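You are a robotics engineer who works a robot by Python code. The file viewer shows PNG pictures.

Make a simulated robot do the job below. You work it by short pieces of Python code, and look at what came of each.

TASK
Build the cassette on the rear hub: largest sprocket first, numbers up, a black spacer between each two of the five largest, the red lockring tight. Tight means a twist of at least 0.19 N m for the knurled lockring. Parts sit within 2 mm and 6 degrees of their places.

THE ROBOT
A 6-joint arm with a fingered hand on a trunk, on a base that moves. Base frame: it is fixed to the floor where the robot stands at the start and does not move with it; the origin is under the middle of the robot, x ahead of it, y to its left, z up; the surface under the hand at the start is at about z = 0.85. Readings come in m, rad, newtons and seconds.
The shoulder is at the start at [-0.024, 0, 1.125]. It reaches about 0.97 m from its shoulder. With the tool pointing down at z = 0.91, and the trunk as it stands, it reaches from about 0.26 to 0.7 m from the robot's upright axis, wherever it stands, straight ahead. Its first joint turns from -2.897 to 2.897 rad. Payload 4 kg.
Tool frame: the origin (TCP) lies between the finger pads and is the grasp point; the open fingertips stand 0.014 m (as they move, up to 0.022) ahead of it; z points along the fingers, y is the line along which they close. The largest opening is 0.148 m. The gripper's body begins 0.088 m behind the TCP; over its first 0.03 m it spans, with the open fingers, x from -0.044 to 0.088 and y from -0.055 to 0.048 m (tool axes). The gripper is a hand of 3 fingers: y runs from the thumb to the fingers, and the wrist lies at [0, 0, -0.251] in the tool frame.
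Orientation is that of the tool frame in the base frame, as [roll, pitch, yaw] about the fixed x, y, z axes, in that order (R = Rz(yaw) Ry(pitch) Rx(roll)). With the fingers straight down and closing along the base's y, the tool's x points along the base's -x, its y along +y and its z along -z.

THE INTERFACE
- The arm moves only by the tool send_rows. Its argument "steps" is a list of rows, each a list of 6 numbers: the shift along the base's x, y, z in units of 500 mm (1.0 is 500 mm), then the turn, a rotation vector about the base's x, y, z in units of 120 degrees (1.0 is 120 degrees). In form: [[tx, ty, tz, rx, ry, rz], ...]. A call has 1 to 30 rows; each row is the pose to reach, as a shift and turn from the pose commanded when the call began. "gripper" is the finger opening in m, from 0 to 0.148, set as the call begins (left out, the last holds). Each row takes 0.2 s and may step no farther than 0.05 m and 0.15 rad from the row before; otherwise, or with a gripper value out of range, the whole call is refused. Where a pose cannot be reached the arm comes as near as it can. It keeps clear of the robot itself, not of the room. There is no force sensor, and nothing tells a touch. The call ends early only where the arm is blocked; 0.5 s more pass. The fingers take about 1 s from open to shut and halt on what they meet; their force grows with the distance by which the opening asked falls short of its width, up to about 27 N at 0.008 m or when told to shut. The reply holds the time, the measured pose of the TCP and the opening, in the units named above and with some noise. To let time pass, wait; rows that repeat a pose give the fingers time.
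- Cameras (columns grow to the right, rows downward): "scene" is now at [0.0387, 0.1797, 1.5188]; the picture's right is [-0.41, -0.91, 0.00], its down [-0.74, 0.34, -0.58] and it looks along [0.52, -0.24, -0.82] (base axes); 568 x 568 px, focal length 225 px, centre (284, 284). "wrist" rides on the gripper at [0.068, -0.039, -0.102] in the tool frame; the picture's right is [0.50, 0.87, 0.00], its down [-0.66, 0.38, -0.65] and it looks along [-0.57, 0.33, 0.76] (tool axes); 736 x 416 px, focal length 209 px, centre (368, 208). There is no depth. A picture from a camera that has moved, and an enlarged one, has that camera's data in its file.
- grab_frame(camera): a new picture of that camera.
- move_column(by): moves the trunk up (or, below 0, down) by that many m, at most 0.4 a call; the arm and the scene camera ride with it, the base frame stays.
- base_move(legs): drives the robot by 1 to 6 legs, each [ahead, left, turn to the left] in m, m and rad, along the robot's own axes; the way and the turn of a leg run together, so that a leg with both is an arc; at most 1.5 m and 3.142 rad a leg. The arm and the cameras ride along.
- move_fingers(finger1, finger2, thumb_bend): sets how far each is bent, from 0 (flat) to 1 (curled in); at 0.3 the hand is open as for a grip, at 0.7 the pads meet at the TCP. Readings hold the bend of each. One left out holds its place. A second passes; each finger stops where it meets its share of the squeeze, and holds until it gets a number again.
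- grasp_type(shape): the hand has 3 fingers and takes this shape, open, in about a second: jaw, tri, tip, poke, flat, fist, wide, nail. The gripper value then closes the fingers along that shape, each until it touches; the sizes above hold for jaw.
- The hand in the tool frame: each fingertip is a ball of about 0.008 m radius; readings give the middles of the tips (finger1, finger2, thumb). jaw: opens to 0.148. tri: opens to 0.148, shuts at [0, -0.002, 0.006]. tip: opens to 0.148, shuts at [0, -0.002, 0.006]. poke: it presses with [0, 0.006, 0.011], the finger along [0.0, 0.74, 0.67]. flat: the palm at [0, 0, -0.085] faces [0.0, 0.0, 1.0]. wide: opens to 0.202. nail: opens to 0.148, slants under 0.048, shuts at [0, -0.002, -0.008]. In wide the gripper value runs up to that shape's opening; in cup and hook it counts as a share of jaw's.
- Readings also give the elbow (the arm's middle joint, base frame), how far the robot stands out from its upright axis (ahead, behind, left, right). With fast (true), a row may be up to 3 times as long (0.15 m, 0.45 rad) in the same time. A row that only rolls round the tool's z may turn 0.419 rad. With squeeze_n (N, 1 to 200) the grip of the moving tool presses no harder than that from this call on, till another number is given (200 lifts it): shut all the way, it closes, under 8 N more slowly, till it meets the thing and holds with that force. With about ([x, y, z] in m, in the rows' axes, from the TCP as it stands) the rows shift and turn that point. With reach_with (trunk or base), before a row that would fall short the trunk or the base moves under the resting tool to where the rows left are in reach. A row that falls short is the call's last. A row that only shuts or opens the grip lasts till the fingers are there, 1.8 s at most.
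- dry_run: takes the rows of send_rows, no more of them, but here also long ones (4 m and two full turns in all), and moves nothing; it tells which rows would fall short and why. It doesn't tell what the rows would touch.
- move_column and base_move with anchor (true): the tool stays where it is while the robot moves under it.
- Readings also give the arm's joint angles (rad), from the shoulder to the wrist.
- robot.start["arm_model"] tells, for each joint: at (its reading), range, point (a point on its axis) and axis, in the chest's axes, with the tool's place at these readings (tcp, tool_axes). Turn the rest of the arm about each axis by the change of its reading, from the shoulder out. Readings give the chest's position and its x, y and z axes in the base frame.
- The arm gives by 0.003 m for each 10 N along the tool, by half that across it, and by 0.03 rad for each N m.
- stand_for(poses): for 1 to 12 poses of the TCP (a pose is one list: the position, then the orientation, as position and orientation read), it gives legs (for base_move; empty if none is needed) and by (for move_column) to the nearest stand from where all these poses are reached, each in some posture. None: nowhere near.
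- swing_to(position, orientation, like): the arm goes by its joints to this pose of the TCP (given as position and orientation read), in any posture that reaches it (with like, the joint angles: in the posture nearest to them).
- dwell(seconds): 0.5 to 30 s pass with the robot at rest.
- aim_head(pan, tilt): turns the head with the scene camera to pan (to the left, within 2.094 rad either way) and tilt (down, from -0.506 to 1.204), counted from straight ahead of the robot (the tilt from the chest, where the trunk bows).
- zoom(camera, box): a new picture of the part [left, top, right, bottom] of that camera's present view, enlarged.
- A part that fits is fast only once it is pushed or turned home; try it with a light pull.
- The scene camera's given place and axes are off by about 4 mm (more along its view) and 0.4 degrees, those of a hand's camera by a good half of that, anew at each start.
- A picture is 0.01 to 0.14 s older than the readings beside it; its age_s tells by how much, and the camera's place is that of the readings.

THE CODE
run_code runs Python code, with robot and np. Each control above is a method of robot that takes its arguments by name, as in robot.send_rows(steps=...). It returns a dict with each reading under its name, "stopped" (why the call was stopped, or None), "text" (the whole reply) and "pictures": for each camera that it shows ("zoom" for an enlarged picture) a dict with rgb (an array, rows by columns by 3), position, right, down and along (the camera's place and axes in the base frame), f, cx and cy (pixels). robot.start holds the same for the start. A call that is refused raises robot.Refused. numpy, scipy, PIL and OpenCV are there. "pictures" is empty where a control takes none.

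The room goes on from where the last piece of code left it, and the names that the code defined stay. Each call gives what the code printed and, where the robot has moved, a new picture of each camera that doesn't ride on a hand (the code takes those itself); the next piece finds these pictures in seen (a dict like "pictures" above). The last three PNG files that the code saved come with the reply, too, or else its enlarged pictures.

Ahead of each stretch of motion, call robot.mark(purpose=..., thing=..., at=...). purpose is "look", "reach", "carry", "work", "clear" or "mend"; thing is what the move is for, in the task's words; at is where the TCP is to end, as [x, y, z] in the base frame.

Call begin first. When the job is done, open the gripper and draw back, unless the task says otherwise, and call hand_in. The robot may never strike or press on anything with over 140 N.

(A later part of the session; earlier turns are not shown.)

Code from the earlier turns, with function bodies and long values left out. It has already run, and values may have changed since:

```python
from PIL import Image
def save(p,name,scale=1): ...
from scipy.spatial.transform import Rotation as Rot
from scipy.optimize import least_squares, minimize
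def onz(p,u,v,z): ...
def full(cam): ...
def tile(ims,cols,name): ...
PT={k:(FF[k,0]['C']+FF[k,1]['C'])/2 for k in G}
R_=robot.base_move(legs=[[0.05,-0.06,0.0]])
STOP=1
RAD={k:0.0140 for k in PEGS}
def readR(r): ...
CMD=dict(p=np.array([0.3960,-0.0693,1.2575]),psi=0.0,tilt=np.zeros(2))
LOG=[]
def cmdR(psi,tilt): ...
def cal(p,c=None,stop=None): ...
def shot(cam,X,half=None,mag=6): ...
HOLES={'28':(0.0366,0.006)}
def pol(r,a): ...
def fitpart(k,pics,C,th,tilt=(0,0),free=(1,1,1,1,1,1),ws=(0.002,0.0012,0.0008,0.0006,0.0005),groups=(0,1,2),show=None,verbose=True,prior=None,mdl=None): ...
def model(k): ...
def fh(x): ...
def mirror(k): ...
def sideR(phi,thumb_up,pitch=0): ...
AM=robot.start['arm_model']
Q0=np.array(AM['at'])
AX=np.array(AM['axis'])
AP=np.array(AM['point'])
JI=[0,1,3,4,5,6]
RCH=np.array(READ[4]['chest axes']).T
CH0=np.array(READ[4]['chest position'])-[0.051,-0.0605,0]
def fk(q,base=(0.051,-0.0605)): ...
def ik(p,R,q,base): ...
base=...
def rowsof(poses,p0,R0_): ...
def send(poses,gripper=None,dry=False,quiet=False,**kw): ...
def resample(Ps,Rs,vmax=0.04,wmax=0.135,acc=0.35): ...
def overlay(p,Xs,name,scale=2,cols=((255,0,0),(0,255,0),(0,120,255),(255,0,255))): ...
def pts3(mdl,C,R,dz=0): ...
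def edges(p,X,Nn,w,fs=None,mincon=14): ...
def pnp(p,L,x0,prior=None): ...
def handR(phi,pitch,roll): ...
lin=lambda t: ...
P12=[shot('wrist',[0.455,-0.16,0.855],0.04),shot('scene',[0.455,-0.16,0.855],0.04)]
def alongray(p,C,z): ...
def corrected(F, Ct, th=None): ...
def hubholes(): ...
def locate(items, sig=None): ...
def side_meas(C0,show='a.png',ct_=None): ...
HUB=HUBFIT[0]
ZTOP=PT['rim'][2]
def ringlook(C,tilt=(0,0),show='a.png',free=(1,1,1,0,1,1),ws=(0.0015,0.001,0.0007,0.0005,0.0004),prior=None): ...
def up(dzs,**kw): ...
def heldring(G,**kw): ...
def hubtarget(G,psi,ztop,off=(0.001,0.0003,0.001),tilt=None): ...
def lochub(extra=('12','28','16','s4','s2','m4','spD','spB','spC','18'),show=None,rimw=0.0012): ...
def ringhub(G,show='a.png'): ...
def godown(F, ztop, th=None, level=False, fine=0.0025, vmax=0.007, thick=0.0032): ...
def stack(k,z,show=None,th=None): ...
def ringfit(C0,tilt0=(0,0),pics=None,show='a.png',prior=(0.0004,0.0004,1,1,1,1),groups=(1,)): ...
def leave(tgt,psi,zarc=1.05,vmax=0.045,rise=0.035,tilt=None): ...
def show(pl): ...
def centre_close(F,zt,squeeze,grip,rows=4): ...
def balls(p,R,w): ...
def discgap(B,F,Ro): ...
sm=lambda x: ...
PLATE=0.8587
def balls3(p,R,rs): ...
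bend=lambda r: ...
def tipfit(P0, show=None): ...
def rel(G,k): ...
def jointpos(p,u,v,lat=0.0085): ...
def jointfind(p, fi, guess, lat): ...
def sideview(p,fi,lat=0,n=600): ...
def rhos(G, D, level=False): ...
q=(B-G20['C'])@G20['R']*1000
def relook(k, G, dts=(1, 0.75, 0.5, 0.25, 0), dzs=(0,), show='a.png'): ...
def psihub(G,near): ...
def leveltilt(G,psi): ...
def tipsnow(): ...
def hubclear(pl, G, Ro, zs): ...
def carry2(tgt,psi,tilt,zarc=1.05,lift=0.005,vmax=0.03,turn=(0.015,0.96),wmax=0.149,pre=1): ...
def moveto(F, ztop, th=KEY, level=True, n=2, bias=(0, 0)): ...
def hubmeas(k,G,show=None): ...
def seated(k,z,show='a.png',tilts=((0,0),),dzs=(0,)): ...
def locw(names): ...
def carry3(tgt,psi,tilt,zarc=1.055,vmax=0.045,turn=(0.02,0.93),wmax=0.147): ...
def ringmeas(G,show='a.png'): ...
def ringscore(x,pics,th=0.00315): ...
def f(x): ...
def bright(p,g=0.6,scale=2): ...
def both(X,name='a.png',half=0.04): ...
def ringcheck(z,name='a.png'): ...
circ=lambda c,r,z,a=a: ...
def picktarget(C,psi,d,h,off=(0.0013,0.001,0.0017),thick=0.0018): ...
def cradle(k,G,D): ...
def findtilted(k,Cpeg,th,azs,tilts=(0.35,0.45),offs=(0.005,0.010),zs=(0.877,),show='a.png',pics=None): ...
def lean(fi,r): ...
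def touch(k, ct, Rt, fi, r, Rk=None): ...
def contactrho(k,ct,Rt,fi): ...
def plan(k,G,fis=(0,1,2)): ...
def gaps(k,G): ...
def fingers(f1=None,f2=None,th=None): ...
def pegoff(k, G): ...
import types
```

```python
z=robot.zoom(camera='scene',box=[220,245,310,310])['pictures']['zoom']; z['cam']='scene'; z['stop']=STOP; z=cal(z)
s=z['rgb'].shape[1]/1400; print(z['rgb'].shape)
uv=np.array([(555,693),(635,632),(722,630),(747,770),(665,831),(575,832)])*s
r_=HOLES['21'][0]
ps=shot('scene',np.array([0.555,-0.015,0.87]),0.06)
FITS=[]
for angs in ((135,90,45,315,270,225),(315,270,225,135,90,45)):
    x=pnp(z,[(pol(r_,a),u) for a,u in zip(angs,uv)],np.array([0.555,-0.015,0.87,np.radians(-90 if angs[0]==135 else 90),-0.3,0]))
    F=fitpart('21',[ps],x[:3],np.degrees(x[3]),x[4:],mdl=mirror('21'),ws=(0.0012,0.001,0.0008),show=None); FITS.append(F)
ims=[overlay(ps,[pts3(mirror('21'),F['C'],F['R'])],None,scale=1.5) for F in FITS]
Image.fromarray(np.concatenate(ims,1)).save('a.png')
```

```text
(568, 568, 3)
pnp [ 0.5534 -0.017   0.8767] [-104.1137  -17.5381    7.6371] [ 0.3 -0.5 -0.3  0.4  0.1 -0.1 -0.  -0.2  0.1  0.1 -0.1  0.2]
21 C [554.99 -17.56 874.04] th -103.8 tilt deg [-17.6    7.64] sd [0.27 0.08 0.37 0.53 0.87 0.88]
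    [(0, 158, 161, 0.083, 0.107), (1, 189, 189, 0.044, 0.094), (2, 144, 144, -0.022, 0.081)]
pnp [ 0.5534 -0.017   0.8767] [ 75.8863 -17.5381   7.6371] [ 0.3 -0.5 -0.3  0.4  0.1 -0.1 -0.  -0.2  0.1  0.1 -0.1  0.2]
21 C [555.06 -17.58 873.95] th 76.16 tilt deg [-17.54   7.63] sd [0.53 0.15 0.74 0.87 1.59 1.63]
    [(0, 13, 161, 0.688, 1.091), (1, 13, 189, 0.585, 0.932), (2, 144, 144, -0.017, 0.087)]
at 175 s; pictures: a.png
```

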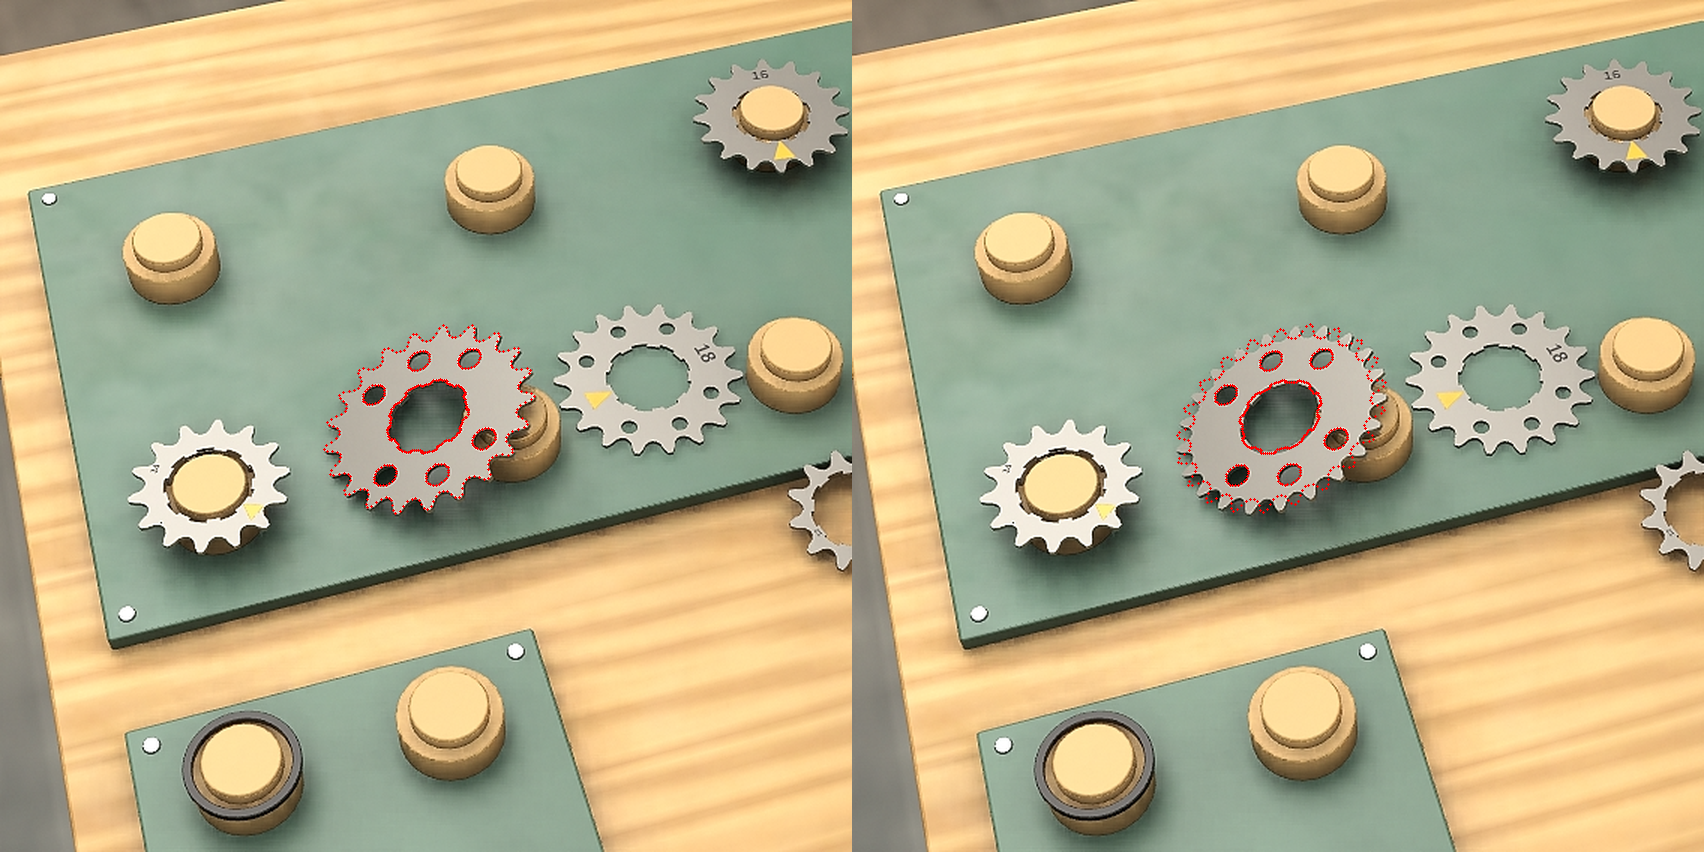

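```python
L21=FITS[0]
zz=robot.zoom(camera='scene',box=[215,225,345,355])['pictures']['zoom']; zz['cam']='scene'; zz['stop']=STOP; zz=cal(zz)
for nm,u,v,h in (('plate FL',50,344,PLATE),('plate BL',10,129,PLATE),('plate BR',515,24,PLATE),('plate front mid',480,240,PLATE),('small BL',57,393,PLATE),('small BR',253,343,PLATE),('small FR',309,517,PLATE),('bench front',445,524,0.8487),('bench front2',560,487,0.8487),('bench left',8,300,0.8487),('bench left2',48,540,0.8487)):
    print(nm,np.round(onz(zz,u,v,h),4))
c18=onz(zz,312,219,0.8605); print(c18)
ps=shot('scene',c18,0.05)
best=None
for th in (85,90,95,100,105):
    F=fitpart('18',[ps],c18,th,(0,0),free=(1,1,0,1,0,0),ws=(0.002,0.0012,0.001),verbose=False)
    m,nn,g=model('18'); ee,ok=edges(ps,pts3((m,),F['C'],F['R']),np.c_[nn,np.zeros(len(nn))]@F['R'].T,0.0008); sc=(ok&(np.abs(ee)<0.0003)).sum()
    if best is None or sc>best[0]: best=(sc,F)
L18=fitpart('18',[ps],best[1]['C'],best[1]['th'],(0,0),ws=(0.001,0.0008))
pw=shot('wrist',np.array([0.453,-0.157,0.855]),0.035); ps12=shot('scene',np.array([0.453,-0.157,0.855]),0.035)
tile([overlay(ps,[pts3(model('18'),L18['C'],L18['R'])],None,scale=1.2),overlay(ps12,[],None,scale=1.2)],2,'a.png')
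Image.fromarray(pw['rgb']).resize((1472,832),Image.LANCZOS).save('b.png')
for j in AM['joints'] if 'joints' in AM else []: print(j)
print({k:(v if k!='joints' else '') for k,v in AM.items()}); print(JI,P12,PT.keys())
```

```text
plate FL [0.5207 0.1254 0.8587]
plate BL [0.7537 0.0937 0.8587]
plate BR [ 0.6848 -0.3992  0.8587]
plate front mid [ 0.4686 -0.2293  0.8587]
small BL [0.4775 0.1328 0.8587]
small BR [ 0.4562 -0.0176  0.8587]
small FR [0.3118 0.0023 0.8587]
bench front [ 0.2706 -0.084   0.8487]
bench front2 [ 0.2599 -0.1727  0.8487]
bench left [0.5812 0.1445 0.8487]
bench left2 [0.3758 0.1717 0.8487]
[ 0.5458 -0.1104  0.8605]
18 C [ 546.49 -110.35  860.05] th 92.92 tilt deg [ 0.02 -0.05] sd [0.31 0.16 0.45 0.66 1.23 1.24]
    [(0, 159, 161, 0.014, 0.072), (1, 162, 162, 0.021, 0.07), (2, 144, 144, 0.006, 0.057)]
{'at': [0.02775, -0.17471, 0.0, 1.701, 0.00367, 1.48231, -1.59855], 'range': [[-2.86234, 2.86234], [-1.46608, 2.05949], [0.0, 0.0], [0.03491, 2.56563], [-2.86234, 2.86234], [-2.00713, 2.00713], [-3.00197, 3.00197]], 'point': [[0.03, 0.0, -0.1675], [0.03, 0.0, 0.0], [0.0105, 0.0005, 0.1106], [0.0024, 0.0008, 0.3753], [0.1111, -0.0022, 0.4182], [0.3458, -0.0087, 0.4287], [0.3551, -0.0087, 0.3593]], 'axis': [[0.0, 0.0, -1.0], [0.0277, 0.9996, 0.0], [0.0, 0.0, 0.0], [0.0277, 0.9996, 0.0], [0.9986, -0.0276, 0.0445], [0.0275, 0.9996, 0.0036], [0.1327, -0.0001, -0.9912]], 'slides': [False, False, False, False, False, False, False], 'tcp': [0.3791, -0.0088, 0.1802], 'tool_axes': [[-0.9912, 0.0001, -0.1327], [0.0001, 1.0, -0.0001], [0.1327, -0.0001, -0.9912]]}
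[0, 1, 3, 4, 5, 6] [{'position': array([ 0.2596, -0.3625,  1.043 ]), 'right': array([ 0.3552, -0.3613, -0.8621]), 'down': array([-0.8835,  0.1716, -0.4359]), 'along': array([ 0.3054,  0.9165, -0.2583]), 'f': 1248.3, 'cx': -305.2, 'cy': 444.4, 'age_s': 0.041, 'rgb': array([[[ 74,  87,  71],
        [ 75,  86,  71],
        [ 75,  85,  72],
        ...,
        [ 64,  66,  45],
        [ 63,  65,  44],
        [ 64,  67,  45]],

       [[ 78,  92,  76],
        [ 80,  92,  77],
        [ 79,  90,  76],
        ...,
        [ 59,  60,  40],
        [ 59,  60,  40],
        [ 61,  63,  42]],

       [[ 77,  91,  75],
        [ 76,  89,  74],
        [ 78,  89,  75],
        ...,
        [ 63,  64,  43],
        [ 62,  64,  44],
        [ 62,  64,  43]],

       ...,

       [[114, 140, 162],
        [118, 144, 165],
        [118, 145, 165],
        ...,
        [209, 171, 122],
        [209, 172, 123],
        [208, 170, 121]],

       [[112, 138, 160],
        [115, 141, 162],
        [116, 143, 163],
        ...,
        [206, 169, 120],
        [206, 169, 119],
        [205, 168, 118]],

       [[112, 138, 160],
        [116, 141, 163],
        [117, 142, 163],
        ...,
        [207, 170, 121],
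        [207, 170, 120],
        [209, 172, 123]]], shape=(416, 736, 3), dtype=uint8), 'cam': 'wrist', 'stop': 18, 'raw': {'position': array([ 0.2617, -0.3618,  1.0434]), 'right': array([ 0.3555, -0.3605, -0.8624]), 'down': array([-0.884 ,  0.1702, -0.4355]), 'along': array([ 0.3038,  0.9171, -0.2582])}}, {'position': array([-0.1795,  0.0128,  1.5179]), 'right': array([-0.422 , -0.9066,  0.0085]), 'down': array([-0.7403,  0.3392, -0.5805]), 'along': array([ 0.5234, -0.2512, -0.8142]), 'f': 1346.1, 'cx': 454.4, 'cy': 496.3, 'age_s': 0.033, 'rgb': array([[[114, 105,  91],
        [113, 103,  90],
        [114, 103,  90],
        ...,
        [218, 167, 100],
        [218, 168, 101],
        [217, 167, 102]],

       [[115, 105,  92],
        [115, 105,  92],
        [114, 104,  91],
        ...,
        [222, 171, 104],
        [223, 172, 105],
        [220, 170, 104]],

       [[116, 105,  93],
        [114, 103,  91],
        [113, 102,  90],
        ...,
        [226, 175, 108],
        [228, 178, 110],
        [231, 180, 113]],

       ...,

       [[180, 141,  92],
        [177, 140,  90],
        [177, 140,  90],
        ...,
        [125,  93,  28],
        [124,  92,  27],
        [124,  91,  27]],

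       [[189, 150, 100],
        [187, 149, 100],
        [188, 151, 101],
        ...,
        [124,  91,  27],
        [122,  90,  25],
        [124,  91,  27]],

       [[186, 146,  97],
        [183, 145,  94],
        [183, 145,  95],
        ...,
        [121,  89,  24],
        [123,  91,  26],
        [121,  88,  23]]], shape=(568, 568, 3), dtype=uint8), 'cam': 'scene', 'stop': 18, 'raw': {'position': array([-0.1797,  0.0119,  1.5188]), 'right': array([-0.4216, -0.9068,  0.0001]), 'down': array([-0.7413,  0.3447, -0.5759]), 'along': array([ 0.5222, -0.2428, -0.8175])}}, {'position': array([0.0894, 0.1168, 1.5181]), 'right': array([-0.4211, -0.907 ,  0.0081]), 'down': array([-0.7404,  0.3386, -0.5807]), 'along': array([ 0.524 , -0.2505, -0.8141]), 'f': 1346.1, 'cx': 131.5, 'cy': 251.1, 'age_s': 0.037, 'rgb': array([[[122, 142, 129],
        [122, 141, 128],
        [124, 143, 130],
        ...,
        [241, 195, 126],
        [241, 194, 127],
        [241, 194, 126]],

       [[122, 142, 129],
        [124, 144, 130],
        [123, 143, 129],
        ...,
        [247, 200, 131],
        [246, 199, 131],
        [246, 199, 131]],

       [[125, 145, 132],
        [124, 144, 131],
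        [125, 144, 131],
        ...,
        [243, 195, 126],
        [243, 195, 127],
        [242, 194, 126]],

       ...,

       [[121, 140, 124],
        [120, 139, 122],
        [123, 142, 125],
        ...,
        [199, 160, 105],
        [199, 160, 106],
        [196, 158, 104]],

       [[125, 143, 127],
        [122, 141, 124],
        [128, 147, 130],
        ...,
        [195, 157, 103],
        [176, 137,  84],
        [170, 132,  79]],

       [[118, 136, 121],
        [124, 143, 126],
        [124, 143, 127],
        ...,
        [165, 127,  74],
        [165, 127,  74],
        [166, 126,  74]]], shape=(568, 568, 3), dtype=uint8), 'cam': 'scene', 'stop': 24, 'raw': {'position': array([0.0893, 0.116 , 1.5188]), 'right': array([-0.4208, -0.9072, -0.0002]), 'down': array([-0.7414,  0.3441, -0.5761]), 'along': array([ 0.5227, -0.2422, -0.8174])}}] dict_keys(['28', '21', '18', '14', '12', '24', 'lock', 'spA', 'spB', 'spC', 'spD', 's1', 's2', 's3', 's4', 'm1', 'm2', 'm3', 'm4', 'hs', '16', 'h28_45', 'h28_90', 'h28_135', 'h28_225', 'h28_270', 'h28_315', 'hs2', 'f0', 'f1', 'f2', 'f3', 'f4', 'f5', 'f15', 'f14', 'f13', 'f12', 'f6', 'f7', 'f8', 'f9', 'f10', 'rim', 'axle', 'u-45', 'u-90'])
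at 175 s; pictures: a.png, b.png
```

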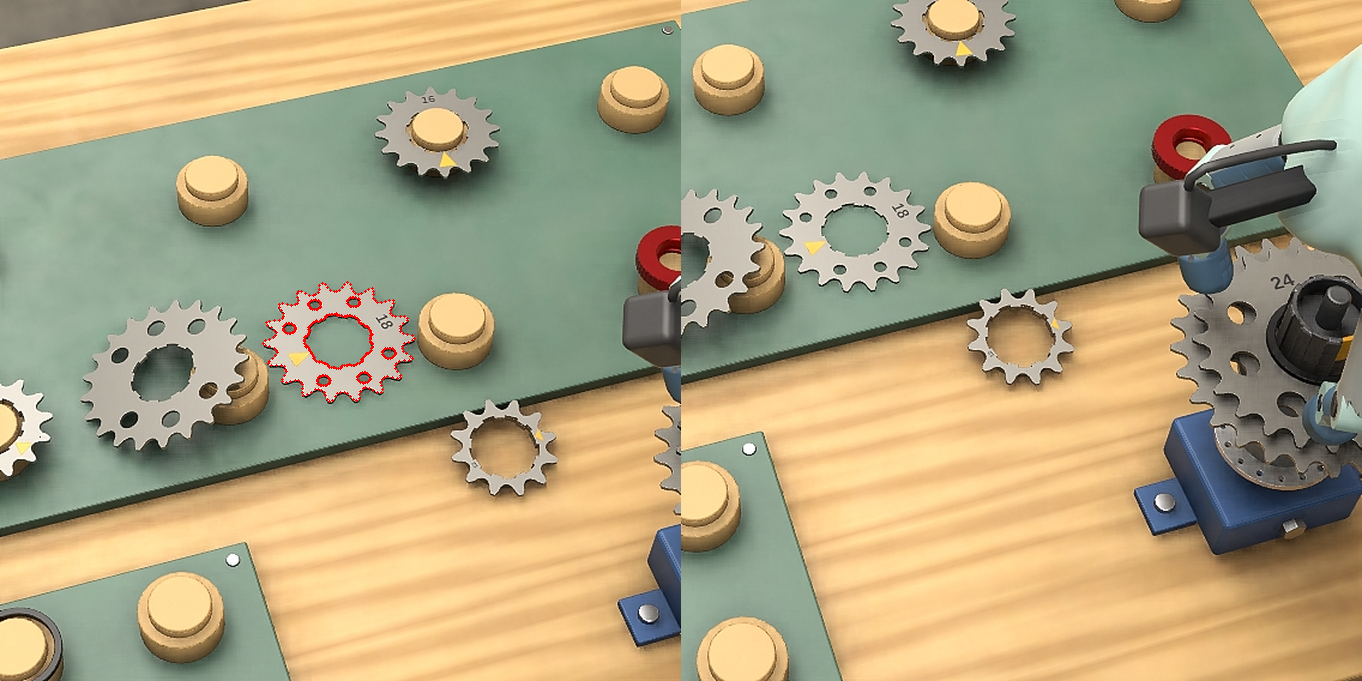

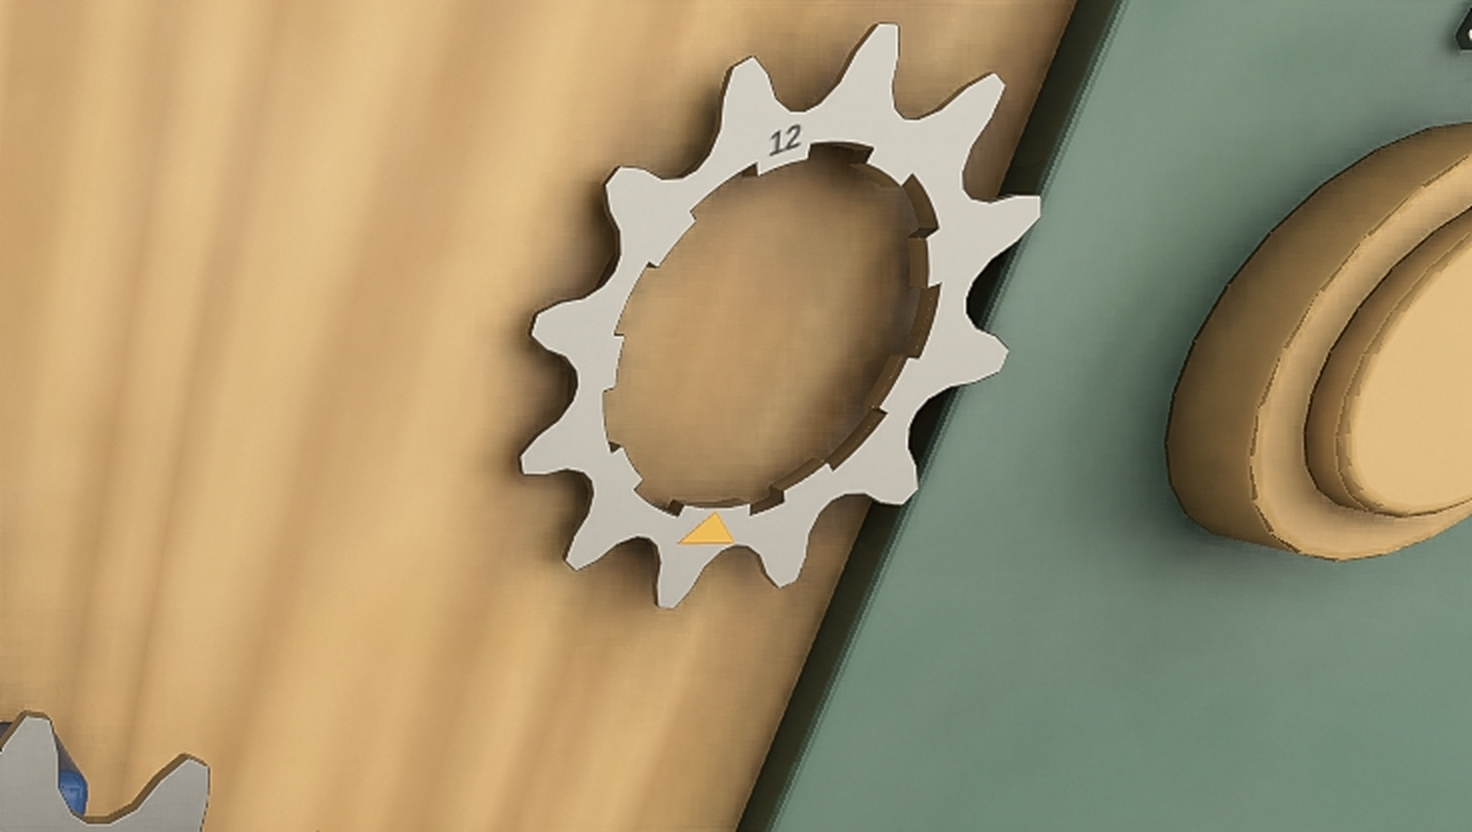

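```python
locw(['12','lock','24','m3','m4','16'])
pw=shot('wrist',np.array([0.453,-0.157,0.855]),0.035)
best=None; m,nn,g=model('12')
for zc in (0.854,0.857):
  for ty in (0,-0.15):
    for th in (-98,-93,-88):
        c=onz(zz,412,284,zc)
        try: F=fitpart('12',[pw,ps12],c,th,(0,ty),ws=(0.003,0.002,0.0012,0.0008),groups=(1,),verbose=False)
        except Exception: continue
        ee,ok=edges(pw,pts3((m,),F['C'],F['R']),np.c_[nn,np.zeros(len(nn))]@F['R'].T,0.0008); sc=(ok&(np.abs(ee)<0.0003)).sum()
        if best is None or sc>best[0]: best=(sc,F)
F=best[1]; print(best[0]); L12=fitpart('12',[pw,ps12],F['C'],F['th'],F['tilt'],ws=(0.0008,0.0006),groups=(1,),show='a.png')
q=np.array(R_['joint angles']); base=R_['robot x, y, heading'][:2]
print(fk(q,base)[0],R_['position'])
for azp in (-163.5,-170,-175):
  for pit in (-35,-42,-50):
    P=L21['C']+np.r_[pol(0.035,azp),0.008]; R=handR(azp+180,pit,0)
    for q0 in ([0,0.5,0,2.3,0,-0.6,0],[0,0.5,0,2.3,0,-0.6,1.6],[0,0.5,0,2.3,0,-0.6,-1.6]):
        qq,e=ik(P,R,q0,base); print(azp,pit,np.round(qq,2),round(e,4)); break
for azh in (52,45.5,40.5):
    R=sideR(azh,True,0); P=np.r_[HUB-pol(0.035,azh),0.995]
    for q0 in ([1.2,0.5,0,2.0,1.5,1.5,0],[1.2,0.5,0,2.0,-1.5,-1.5,0]):
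        qq,e=ik(P,R,q0,base); print('hub',azh,np.round(qq,2),round(e,4))
print([ (s,r['joint angles']) for s,c,r in LOG if s in (13,16,18,21,22,23)])
```

```text
12 13.92 Traceback (most recent call last):
  File "code181", line 2, in <module>
    locw(['12','lock','24','m3','m4','16'])
    ~~~~^^^^^^^^^^^^^^^^^^^^^^^^^^^^^^^^^^^
  File "code130", line 5, in locw
    p=shot('wrist',PT[k],RAD[k]*1.5)
                         ~~~^^^
KeyError: 'lock'
at 175 s; pictures: 1480_zoom.png
```

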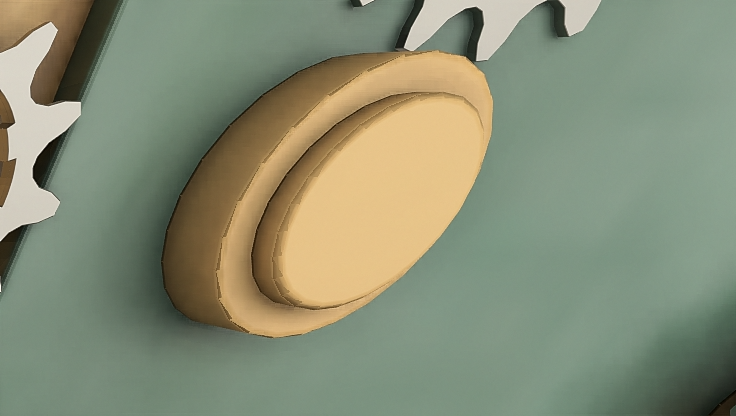

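```python
print(RAD)
lochub(extra=('12','24','16','m3','m4'))
pw=shot('wrist',np.array([0.453,-0.157,0.855]),0.035)
best=None; m,nn,g=model('12')
for zc in (0.854,0.857):
  for ty in (0,-0.15):
    for th in (-98,-93,-88):
        c=onz(zz,412,284,zc)
        try: F=fitpart('12',[pw,ps12],c,th,(0,ty),ws=(0.003,0.002,0.0012,0.0008),groups=(1,),verbose=False)
        except Exception: continue
        ee,ok=edges(pw,pts3((m,),F['C'],F['R']),np.c_[nn,np.zeros(len(nn))]@F['R'].T,0.0008); sc=(ok&(np.abs(ee)<0.0003)).sum()
        if best is None or sc>best[0]: best=(sc,F)
F=best[1]; print(best[0]); L12=fitpart('12',[pw,ps12],F['C'],F['th'],F['tilt'],ws=(0.0008,0.0006),groups=(1,),show='a.png')
q=np.array(R_['joint angles']); base=R_['robot x, y, heading'][:2]
print(fk(q,base)[0],R_['position'])
for azp in (-163.5,-170,-175):
  for pit in (-35,-42,-50):
    P=L21['C']+np.r_[pol(0.035,azp),0.008]; R=handR(azp+180,pit,0)
    qq,e=ik(P,R,[0,0.5,0,2.3,0,-0.6,0],base); print(azp,pit,np.round(qq,2),round(e,4))
for azh in (52,45.5,40.5):
    R=sideR(azh,True,0); P=np.r_[HUB-pol(0.035,azh),0.995]
    for q0 in ([1.2,0.5,0,2.0,1.5,1.5,0],[1.2,0.5,0,2.0,-1.5,-1.5,0]):
        qq,e=ik(P,R,q0,base); print('hub',azh,np.round(qq,2),round(e,4))
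print([ (s,r['joint angles']) for s,c,r in LOG if s in (13,16,18,21,22,23)])
```

```text
{'28': 0.014, '24': 0.014, '21': 0.014, '18': 0.014, '16': 0.014, '14': 0.014, '12': 0.014, 'spA': 0.014, 'spB': 0.014, 'spC': 0.014, 'spD': 0.014, 's1': 0.003, 's2': 0.003, 's3': 0.003, 's4': 0.003, 'm1': 0.003, 'm2': 0.003, 'm3': 0.003, 'm4': 0.003, 'hs': 0.0045, 'hs2': 0.0045}
12 24 16 m3 m4 nui [-0.39 -0.1   0.43  0.12 -1.21 -1.25] res [-0.1  0.4  0.4  0.   0.  -0.2 -0.  -0.  -0.5 -0.3  0.  -0. ]
axle 4.54 97 rim 83 0.12
nui [-0.46 -0.12  0.43  0.14 -1.11 -1.11] res [-0.   0.5  0.4 -0.  -0.  -0.2 -0.  -0.1 -0.4 -0.3  0.3  0.2 -0.3 -0.2]
266
12 C [ 454.95 -157.6   856.9 ] th -94.63 tilt deg [-1.12 -7.85] sd [0.05 0.02 0.09 0.85 2.47 2.1 ]
    [(1, 107, 108, -0.007, 0.021)]
    [(1, 106, 108, 0.021, 0.071)]
[ 0.3206 -0.203   0.9995] [0.3218, -0.2096, 0.9995]
-163.5 -35 [ 0.09  0.62  0.    2.44 -0.37 -1.01 -0.01] 0.0
-163.5 -42 [ 0.06  0.55  0.    2.41 -0.38 -0.79  0.04] 0.0
-163.5 -50 [ 0.04  0.49  0.    2.35 -0.42 -0.54  0.12] 0.0
-170 -35 [ 0.    0.62  0.    2.47 -0.17 -1.03 -0.02] 0.0
-170 -42 [-0.01  0.54  0.    2.43 -0.17 -0.8   0.01] 0.0
-170 -50 [-0.02  0.48  0.    2.37 -0.19 -0.54  0.04] 0.0
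-175 -35 [-0.07  0.62  0.    2.47 -0.01 -1.04 -0.01] 0.0
-175 -42 [-0.07  0.54  0.    2.44 -0.01 -0.81 -0.01] 0.0
-175 -50 [-0.07  0.48  0.    2.37 -0.01 -0.54 -0.01] 0.0
hub 52 [1.19 0.85 0.   2.08 1.07 1.76 0.08] 0.0
hub 52 [ 1.19  0.85  0.    2.08 -2.07 -1.76 -3.06] 0.0
hub 45.5 [1.22 0.84 0.   2.17 1.14 1.72 0.03] 0.0
hub 45.5 [ 1.22  0.84  0.    2.17 -2.01 -1.72 -3.11] 0.0
hub 40.5 [ 1.25  0.83  0.    2.24  1.19  1.7  -0.02] 0.0
hub 40.5 [ 1.25  0.83  0.    2.24 -1.95 -1.7  -3.16] 0.0
[(13, [-0.438, 1.089, 0.0, 2.334, 0.588, -1.801, 0.171]), (16, [-0.443, 0.965, 0.0, 2.407, 0.586, -1.754, 0.143]), (18, [0.545, 0.791, 0.0, 2.066, -1.152, -1.655, -2.957]), (21, [0.553, 0.862, 0.0, 2.019, -1.201, -1.588, -2.967]), (22, [0.698, 0.866, 0.0, 2.072, -1.342, -1.637, -3.011]), (23, [-0.213, 0.105, 0.0, 1.951, -0.031, 0.956, -1.782])]
at 175 s; pictures: a.png
```

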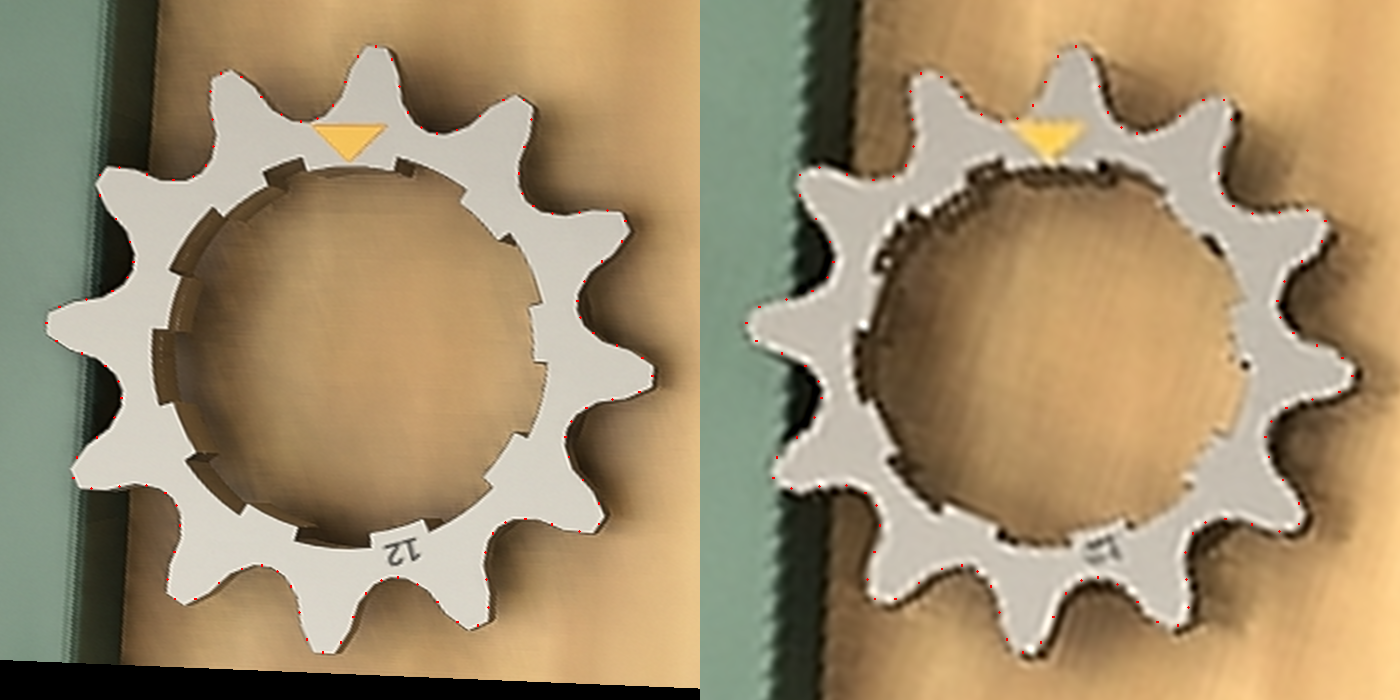

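```python
PEGS={k:PT[k][:2] for k in ('28','21','18','14','12','24','spA','spB','spC','spD','16')}
def links(rho3):
    # rough capsule chain of each finger in the tool frame: points and radii
    P=[]
    for fi,r in enumerate(rho3):
        a=np.radians((30,150,270)[fi]); er=np.array([np.cos(a),np.sin(a),0]); b=lean(fi,r)+np.radians(max(0,0.021-r)*700)
        t=r*er+[0,0,0.0061]; d=t+0.025*(np.sin(b)*er-[0,0,np.cos(b)]); bs=0.04*er+[0,0,-0.09]; m=d*0.6+bs*0.4+er*0.008
        for A,B,r0,r1 in((t,d,.008,.0095),(d,m,.0095,.011),(m,bs,.011,.013)):
            P+=[np.r_[A+(B-A)*u,r0+(r1-r0)*u] for u in np.linspace(0,1,8)]
    return np.array(P)
BODY=np.array([[0.045*np.cos(a),0.045*np.sin(a),z_,0.008] for a in np.linspace(0,6.28,13) for z_ in(-0.095,-0.13,-0.18,-0.25)]+[[0.068,-0.039,-0.104,0.024],[0.06,-0.035,-0.14,0.015]])
def obst(X,stackz=0.9707,skip=()):
    # least gap (mm) of spheres X (n x 4, world) to each obstacle
    def cyl(c,r,z): 
        dr=np.linalg.norm(X[:,:2]-c,axis=1)-r; dz=X[:,2]-z
        return (np.where((dr>0)&(dz>0),np.hypot(dr,dz),np.maximum(dr,dz))-X[:,3]).min()
    o={'hub':min(cyl(HUB,0.0597,0.9624),cyl(HUB,0.0516,0.9675),cyl(HUB,0.021,stackz),cyl(HUB,0.0174,ZTOP),cyl(HUB,0.005,1.002)),'plate':(X[:,2]-X[:,3]).min()-PLATE,'lock':cyl(np.array([0.5063,-0.2838]),0.022,0.888)}
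    for k,c in PEGS.items(): o['p'+k]=min(cyl(c,0.0195,0.8727),cyl(c,0.0146,0.8786))
    o['s14']=cyl(PEGS['14'],0.0315,0.878); o['s16']=cyl(PEGS['16'],0.0355,0.8746)
    return {k:round(v*1000,1) for k,v in o.items() if k not in skip}
def handX(p,R,rho3):
    H=np.r_[links(rho3),BODY]; return np.c_[p+H[:,:3]@R.T,H[:,3]]
def worst(o,n=3): return sorted(o.items(),key=lambda x:x[1])[:n]
def platedist(X,F,Rk):
    q=(X[:,:3]-F['C'])@F['R']; rr=np.hypot(q[:,0],q[:,1]); c=np.c_[q[:,:2]*np.minimum(1,Rk/rr)[:,None],np.clip(q[:,2],-0.0018,0)]
    return np.linalg.norm(q-c,axis=1)-X[:,3]
AZP=-168; RHO=0.021
for roll in (12,-12):
    R=handR(AZP+180,-40,roll); print(roll,'x axis',np.round(R[:,0],2),'normal in tool',np.round(R.T@L21['R'][:,2],2))
RP=handR(AZP+180,-40,12) if handR(AZP+180,-40,12)[2,0]<0 else handR(AZP+180,-40,-12)
def thumbat(r,z,R=None):
    R=RP if R is None else R; return np.r_[L21['C'][:2]+pol(r,AZP),z]-R@np.array([0,-RHO,0.0061])
for r,z_ in((0.075,0.885),(0.06,0.874),(0.052,0.8705),(0.046,0.8695),(0.038,0.869),(0.034,0.869)):
    p=thumbat(r,z_); X=handX(p,RP,[RHO]*3); d=platedist(X,L21,0.0426)*1000
    print(r,np.round(p,4),worst(obst(X)),'to 21: f1,f2,th',np.round([d[:24].min(),d[24:48].min(),d[48:72].min()],1))
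base=R_['robot x, y, heading'][:2]
pA=CMD['p']+[0,0,0.07]; qA,e=ik(pA,CMD['R'],R_['joint angles'],base)
pB=thumbat(0.075,0.94); qB,e=ik(pB,RP,[0,0.5,0,2.3,0,-0.6,0],base); print(np.round(qA,2),np.round(qB,2),pB)
for u in np.linspace(0,1,11):
    p,R,_=fk(qA+(qB-qA)*u,base); print(round(u,1),np.round(p,3),worst(obst(handX(p,R,[0.056,0.056,0.028])),2))
```

```text
12 x axis [-0.07  0.98  0.16] normal in tool [ 0.44  0.77 -0.46]
-12 x axis [-0.33  0.93 -0.16] normal in tool [ 0.09  0.88 -0.46]
0.075 [ 0.4891 -0.0271  0.9047] [('plate', np.float64(18.3)), ('p18', np.float64(30.9)), ('pspD', np.float64(32.0))] to 21: f1,f2,th [26.1 21.4 25.2]
0.06 [ 0.5037 -0.024   0.8937] [('plate', np.float64(7.3)), ('p18', np.float64(15.3)), ('pspD', np.float64(25.0))] to 21: f1,f2,th [11.4  7.  11. ]
0.052 [ 0.5116 -0.0223  0.8902] [('plate', np.float64(3.8)), ('p18', np.float64(10.6)), ('pspB', np.float64(23.5))] to 21: f1,f2,th [8.1 5.  5.9]
0.046 [ 0.5174 -0.0211  0.8892] [('plate', np.float64(2.8)), ('p18', np.float64(8.7)), ('pspB', np.float64(19.4))] to 21: f1,f2,th [8.3 5.2 3.4]
0.038 [ 0.5253 -0.0194  0.8887] [('plate', np.float64(2.3)), ('p18', np.float64(3.5)), ('pspB', np.float64(15.5))] to 21: f1,f2,th [9.4 6.3 2.2]
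0.034 [ 0.5292 -0.0186  0.8887] [('p18', np.float64(1.5)), ('plate', np.float64(2.3)), ('pspB', np.float64(14.2))] to 21: f1,f2,th [10.1  7.   1.3]
[ 0.5  -0.13  0.    2.24  0.07  0.91  0.1 ] [ 0.03  0.27  0.    2.57 -0.28 -0.71 -0.14] [ 0.4891 -0.0271  0.9597]
0.0 [ 0.32  -0.207  1.068] [('hub', np.float64(65.5)), ('plate', np.float64(194.9))]
0.1 [ 0.344 -0.211  1.046] [('hub', np.float64(34.9)), ('plate', np.float64(170.1))]
0.2 [ 0.367 -0.211  1.026] [('hub', np.float64(12.8)), ('plate', np.float64(147.9))]
0.3 [ 0.391 -0.205  1.008] [('hub', np.float64(10.3)), ('plate', np.float64(128.3))]
0.4 [ 0.414 -0.193  0.993] [('hub', np.float64(5.3)), ('plate', np.float64(111.3))]
0.5 [ 0.435 -0.177  0.981] [('hub', np.float64(11.9)), ('plate', np.float64(97.0))]
0.6 [ 0.453 -0.155  0.971] [('hub', np.float64(25.0)), ('plate', np.float64(85.4))]
0.7 [ 0.469 -0.128  0.964] [('hub', np.float64(41.8)), ('plate', np.float64(76.6))]
0.8 [ 0.48  -0.097  0.96 ] [('hub', np.float64(61.1)), ('plate', np.float64(70.7))]
0.9 [ 0.487 -0.063  0.958] [('plate', np.float64(67.8)), ('p18', np.float64(71.8))]
1.0 [ 0.489 -0.027  0.96 ] [('p18', np.float64(66.6)), ('plate', np.float64(68.1))]
at 175 s; pictures: none, as the robot has not moved
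```

```python
import linecache
ks=sorted([k for k in linecache.cache if k.startswith('code')],key=lambda s:int(s[4:]))
print(len(ks),ks[:3],ks[-3:])
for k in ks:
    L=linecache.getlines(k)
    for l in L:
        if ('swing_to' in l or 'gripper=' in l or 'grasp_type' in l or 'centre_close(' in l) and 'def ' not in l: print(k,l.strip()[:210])
```

```text
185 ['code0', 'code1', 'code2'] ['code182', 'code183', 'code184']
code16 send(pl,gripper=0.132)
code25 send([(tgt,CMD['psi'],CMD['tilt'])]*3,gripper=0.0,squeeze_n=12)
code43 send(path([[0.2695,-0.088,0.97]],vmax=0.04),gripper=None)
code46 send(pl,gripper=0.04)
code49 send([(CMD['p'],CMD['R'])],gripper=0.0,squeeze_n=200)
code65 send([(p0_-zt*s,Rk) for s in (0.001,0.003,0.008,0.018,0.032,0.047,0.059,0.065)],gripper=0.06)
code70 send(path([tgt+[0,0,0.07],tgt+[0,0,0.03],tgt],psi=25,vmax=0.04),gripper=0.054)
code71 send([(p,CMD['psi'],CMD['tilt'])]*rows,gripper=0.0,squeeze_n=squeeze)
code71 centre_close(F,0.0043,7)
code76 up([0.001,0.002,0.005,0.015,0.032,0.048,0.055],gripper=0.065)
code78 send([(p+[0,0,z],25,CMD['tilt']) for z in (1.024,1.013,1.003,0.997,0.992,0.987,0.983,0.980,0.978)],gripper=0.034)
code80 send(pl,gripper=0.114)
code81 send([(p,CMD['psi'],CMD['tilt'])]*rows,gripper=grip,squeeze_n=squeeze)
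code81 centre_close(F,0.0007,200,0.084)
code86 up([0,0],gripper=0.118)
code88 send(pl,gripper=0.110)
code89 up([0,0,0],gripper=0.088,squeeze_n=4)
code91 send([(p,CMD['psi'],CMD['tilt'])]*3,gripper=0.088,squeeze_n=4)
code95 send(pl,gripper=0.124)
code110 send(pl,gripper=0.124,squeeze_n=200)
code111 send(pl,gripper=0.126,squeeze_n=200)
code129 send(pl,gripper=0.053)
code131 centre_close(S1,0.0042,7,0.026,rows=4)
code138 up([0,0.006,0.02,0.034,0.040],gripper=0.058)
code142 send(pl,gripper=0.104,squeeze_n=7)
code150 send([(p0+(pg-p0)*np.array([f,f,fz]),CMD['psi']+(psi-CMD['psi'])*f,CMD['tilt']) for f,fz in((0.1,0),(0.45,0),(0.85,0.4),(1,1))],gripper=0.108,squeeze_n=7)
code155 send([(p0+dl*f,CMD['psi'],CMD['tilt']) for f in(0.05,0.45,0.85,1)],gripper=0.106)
at 175 s; pictures: none, as the robot has not moved
```

```python
from scipy.interpolate import BSpline
def jpath(ctrl,Rend,qguess,s5=(0.1,0.95),s4=(0.1,0.9),s6=(0.1,0.9),vmax=0.04,wmax=0.14):
    base=R_['robot x, y, heading'][:2]; P=np.array([CMD['p']]+[np.array(c,float) for c in ctrl]); k=min(3,len(P)-1)
    U=np.linspace(0,1,201); Ps=BSpline(np.r_[np.zeros(k),np.linspace(0,1,len(P)-k+1),np.ones(k)],P,k)(U)
    qs,_=ik(CMD['p'],CMD['R'],R_['joint angles'],base); qe,e=ik(P[-1],Rend,qguess,base); q=qs.copy(); Rs=[];QS=[]
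    w=lambda u,s:(lambda t:0.5*t+0.5*t*t*(3-2*t))(np.clip((u-s[0])/(s[1]-s[0]),0,1))
    for u,p in zip(U,Ps):
        for j,s in((4,s4),(5,s5),(6,s6)): q[j]=qs[j]+(qe[j]-qs[j])*w(u,s)
        def f(x): qq=q.copy(); qq[[0,1,3]]=x; return fk(qq,base)[0]-p
        q[[0,1,3]]=least_squares(f,q[[0,1,3]],method='lm').x; Rs.append(fk(q,base)[1]); QS.append(q.copy())
    u_,s_,v_=np.linalg.svd(np.array(Rs)); Rs=u_@v_
    pl=resample(Ps,Rs,vmax,wmax); pl[-1]=(P[-1],Rend); return pl,Ps,Rs,np.array(QS)
PRE=thumbat(0.060,0.877)
pl,Ps,Rs,QS=jpath([CMD['p']+[0,0,0.045],[0.345,-0.20,1.075],[0.43,-0.14,1.06],[0.49,-0.055,0.99],PRE+[-0.012,-0.003,0.035],PRE],RP,[0,0.5,0,2.3,0,-0.6,0],s5=(0.2,0.97))
for i in range(0,201,10):
    rho=[0.056,0.056,0.028] if i<60 else [RHO]*3; X=handX(Ps[i],Rs[i],rho)
    print(np.round(Ps[i],3),np.round(QS[i],2),[(a,float(b)) for a,b in worst(obst(X),2)],round(platedist(X,L21,0.0456).min()*1000))
print(len(pl),[np.round(p[0][2],3) for p in pl[:5]]); send(pl,dry=True)
```

```text
[ 0.32  -0.207  0.998] [0.48 0.   0.   2.34 0.08 0.68 0.09] [('hub', 16.1), ('plate', 124.9)] 221
[ 0.322 -0.207  1.022] [ 0.48 -0.08  0.    2.35  0.08  0.68  0.09] [('hub', 30.1), ('plate', 146.7)] 233
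[ 0.326 -0.205  1.039] [ 0.48 -0.14  0.    2.36  0.08  0.68  0.09] [('hub', 39.0), ('plate', 162.9)] 241
[ 0.333 -0.202  1.052] [ 0.46 -0.17  0.    2.35  0.07  0.68  0.08] [('hub', 46.7), ('plate', 174.4)] 243
[ 0.342 -0.198  1.06 ] [ 0.43 -0.18  0.    2.34  0.06  0.68  0.07] [('hub', 51.1), ('plate', 181.9)] 241
[ 0.353 -0.192  1.064] [ 0.39 -0.21  0.    2.36  0.04  0.62  0.05] [('hub', 53.5), ('plate', 185.0)] 236
[ 0.366 -0.184  1.067] [ 0.35 -0.22  0.    2.38  0.02  0.54  0.03] [('hub', 57.5), ('plate', 187.5)] 248
[ 0.38  -0.174  1.066] [ 0.31 -0.23  0.    2.41  0.    0.45  0.01] [('hub', 63.5), ('plate', 185.9)] 236
[ 0.396 -0.163  1.063] [ 0.26 -0.22  0.    2.43 -0.02  0.35 -0.01] [('hub', 70.7), ('plate', 182.0)] 221
[ 0.411 -0.15   1.058] [ 0.22 -0.2   0.    2.46 -0.05  0.24 -0.03] [('hub', 77.0), ('plate', 175.9)] 205
[ 0.426 -0.136  1.051] [ 0.18 -0.17  0.    2.49 -0.07  0.12 -0.06] [('hub', 80.3), ('plate', 167.7)] 188
[ 0.44  -0.121  1.041] [ 0.14 -0.13  0.    2.51 -0.1  -0.01 -0.08] [('hub', 82.8), ('plate', 157.5)] 169
[ 0.452 -0.106  1.03 ] [ 0.11 -0.08  0.    2.53 -0.12 -0.13 -0.1 ] [('hub', 85.7), ('plate', 145.4)] 150
[ 0.464 -0.09   1.017] [ 0.09 -0.01  0.    2.55 -0.14 -0.26 -0.13] [('hub', 86.8), ('plate', 131.9)] 132
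[ 0.473 -0.076  1.002] [ 0.07  0.06  0.    2.56 -0.16 -0.38 -0.15] [('hub', 90.1), ('plate', 117.2)] 110
[ 0.48  -0.062  0.987] [ 0.05  0.13  0.    2.56 -0.18 -0.49 -0.16] [('hub', 90.9), ('p18', 98.6)] 90
[ 0.486 -0.05   0.971] [ 0.04  0.21  0.    2.57 -0.2  -0.6  -0.18] [('p18', 80.2), ('plate', 85.1)] 70
[ 0.49  -0.04   0.954] [ 0.03  0.28  0.    2.56 -0.22 -0.7  -0.2 ] [('p18', 63.2), ('plate', 67.9)] 52
[ 0.493 -0.033  0.936] [ 0.03  0.36  0.    2.55 -0.23 -0.78 -0.21] [('p18', 47.3), ('plate', 49.8)] 34
[ 0.498 -0.027  0.917] [ 0.02  0.44  0.    2.53 -0.23 -0.85 -0.21] [('plate', 30.6), ('p18', 32.5)] 18
[ 0.504 -0.024  0.897] [ 0.02  0.51  0.    2.5  -0.23 -0.87 -0.21] [('plate', 10.3), ('p18', 18.1)] 7
14 [np.float64(1.014), np.float64(1.042), np.float64(1.062), np.float64(1.066), np.float64(1.066)]
would fall short: row 8, 9, 10, 11, 12, 13 (row 8: the arm can't take that pose from this posture; short by 0.006 m and 0.017 rad; another posture of the arm reaches the last pose; with reach_with the robot looks for a place from which the rows are in reach)
fingertips at the last pose, as now bent (base frame): [[0.51, 0.031, 0.908], [0.541, -0.058, 0.923], [0.493, -0.033, 0.873]]
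at 175 s; pictures: scene
```

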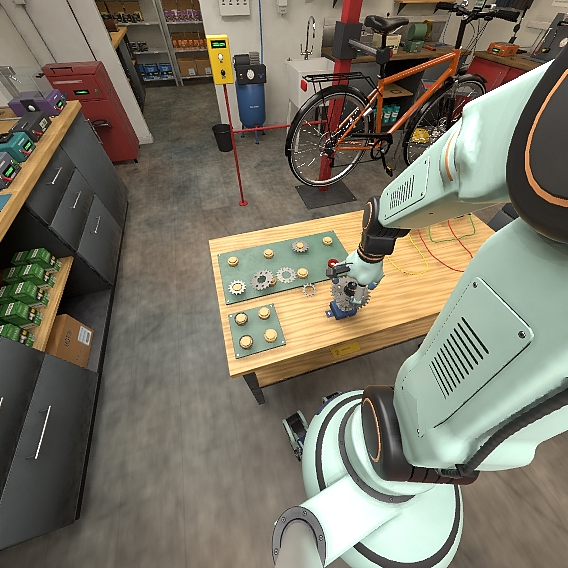

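```python
print(CH0,RCH, R_['chest position'],R_['chest axes'])
def fk(q,base=None):
    R=np.eye(3); t=np.zeros(3); P={}
    for j in JI:
        P[j]=R@AP[j]+t; Rj=Rot.from_rotvec(AX[j]/np.linalg.norm(AX[j])*(q[j]-Q0[j])).as_matrix(); t=t+R@(AP[j]-Rj@AP[j]); R=R@Rj
    c=np.array(R_['chest position']); RC_=np.array(R_['chest axes']).T
    return c+RC_@(R@np.array(AM['tcp'])+t),RC_@R@np.array(AM['tool_axes']).T,{j:c+RC_@P[j] for j in P}
print(fk(np.array(R_['joint angles']))[0],R_['position'])
def dry(pl):
    PR=[(np.array(c[0],float),cmdR(c[1],c[2]) if len(c)==3 else c[1]) for c in pl]
    return robot.dry_run(steps=rowsof(PR,CMD['p'],CMD['R']))['text'].split('\n')[0]
for nm,ctrl,kw in (('a',[CMD['p']+[0,0,0.045],[0.345,-0.20,1.075],[0.46,-0.13,1.06],[0.52,-0.05,0.99],PRE+[-0.004,-0.003,0.035],PRE],dict(s5=(0.2,0.97))),
                   ('b',[CMD['p']+[0,0,0.045],[0.345,-0.20,1.075],[0.46,-0.13,1.06],[0.52,-0.05,0.99],PRE+[-0.004,-0.003,0.035],PRE],dict(s5=(0.2,0.97),s4=(0.55,0.97),s6=(0.3,0.97))),
                   ('c',[CMD['p']+[0,0,0.045],[0.345,-0.20,1.075],[0.46,-0.13,1.06],[0.52,-0.05,0.99],PRE+[-0.004,-0.003,0.035],PRE],dict(s5=(0.15,0.9),s4=(0.6,0.97),s6=(0.6,0.97),vmax=0.03))):
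    pl,Ps,Rs,QS=jpath(ctrl,RP,[0,0.5,0,2.3,0,-0.6,0],**kw); print(nm,len(pl),'max elbow',QS[:,3].max().round(2),dry(pl))
```

```text
[-0.0551  0.0004  1.1295] [[ 0.9912  0.      0.1323]
 [ 0.      1.      0.    ]
 [-0.1323  0.      0.9912]] [-0.0039, -0.0621, 1.1294] [[0.9912, -0.0067, -0.1321], [0.0067, 1.0, 0.0], [0.1321, -0.0009, 0.9912]]
[ 0.3225 -0.208   0.9995] [0.3218, -0.2096, 0.9995]
a 14 max elbow 2.54 every row is in reach
b 14 max elbow 2.54 every row is in reach
c 16 max elbow 2.56 every row is in reach
at 175 s; pictures: scene
```

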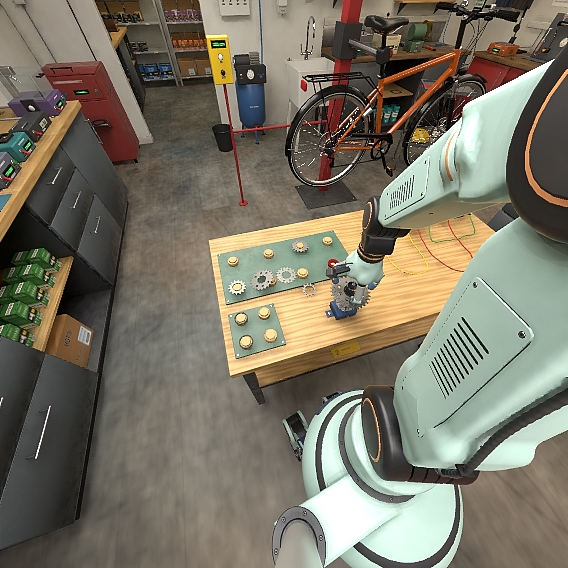

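```python
pl,Ps,Rs,QS=jpath([CMD['p']+[0,0,0.045],[0.345,-0.20,1.075],[0.46,-0.13,1.06],[0.515,-0.05,0.99],PRE+[-0.007,-0.003,0.035],PRE],RP,[0,0.5,0,2.3,0,-0.6,0],s5=(0.2,0.95))
print(dry(pl),[round(platedist(handX(p,R,[0.03]*3),L21,0.0456).min()*1000) for p,R in pl],[worst(obst(handX(p,R,[0.03]*3)),1)[0][1] for p,R in pl])
robot.mark(purpose='mend',thing='21-tooth sprocket (fallen face down): come round to pinch its raised rim',at=[float(x) for x in thumbat(0.038,0.869)])
if dry(pl).startswith('every'):
    send(pl,gripper=0.026,squeeze_n=7)
    Image.fromarray(full('wrist')['rgb']).resize((1472,832),Image.LANCZOS).save('a.png')
    save(shot('scene',PRE,0.07),'b.png',2)
```

```text
every row is in reach [244, 257, 254, 241, 224, 204, 183, 160, 130, 93, 57, 25, 14, 13] [np.float64(9.9), np.float64(30.7), np.float64(49.3), np.float64(57.2), np.float64(64.9), np.float64(76.1), np.float64(82.8), np.float64(90.6), np.float64(95.4), np.float64(101.5), np.float64(66.4), np.float64(38.4), np.float64(15.0), np.float64(3.6)]
stop 113 t 178.7 cmd [ 0.5037 -0.024   0.8967] -126.4 read-cmd mm [ 0.6 -1.3  0.6] mrad [ 4.1 -5.7  2.1] w 0.0265 q [0.003, 0.506, 0.0, 2.508, -0.222, -0.885, -0.208] chest [-0.0037, -0.0622, 1.1294]
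  tips [[0.0181, 0.0102, 0.0067], [-0.0195, 0.0105, 0.0058], [0.0, -0.0209, 0.006]] [0.63, 0.63, 0.63]
at 179 s; pictures: scene, a.png, b.png
```

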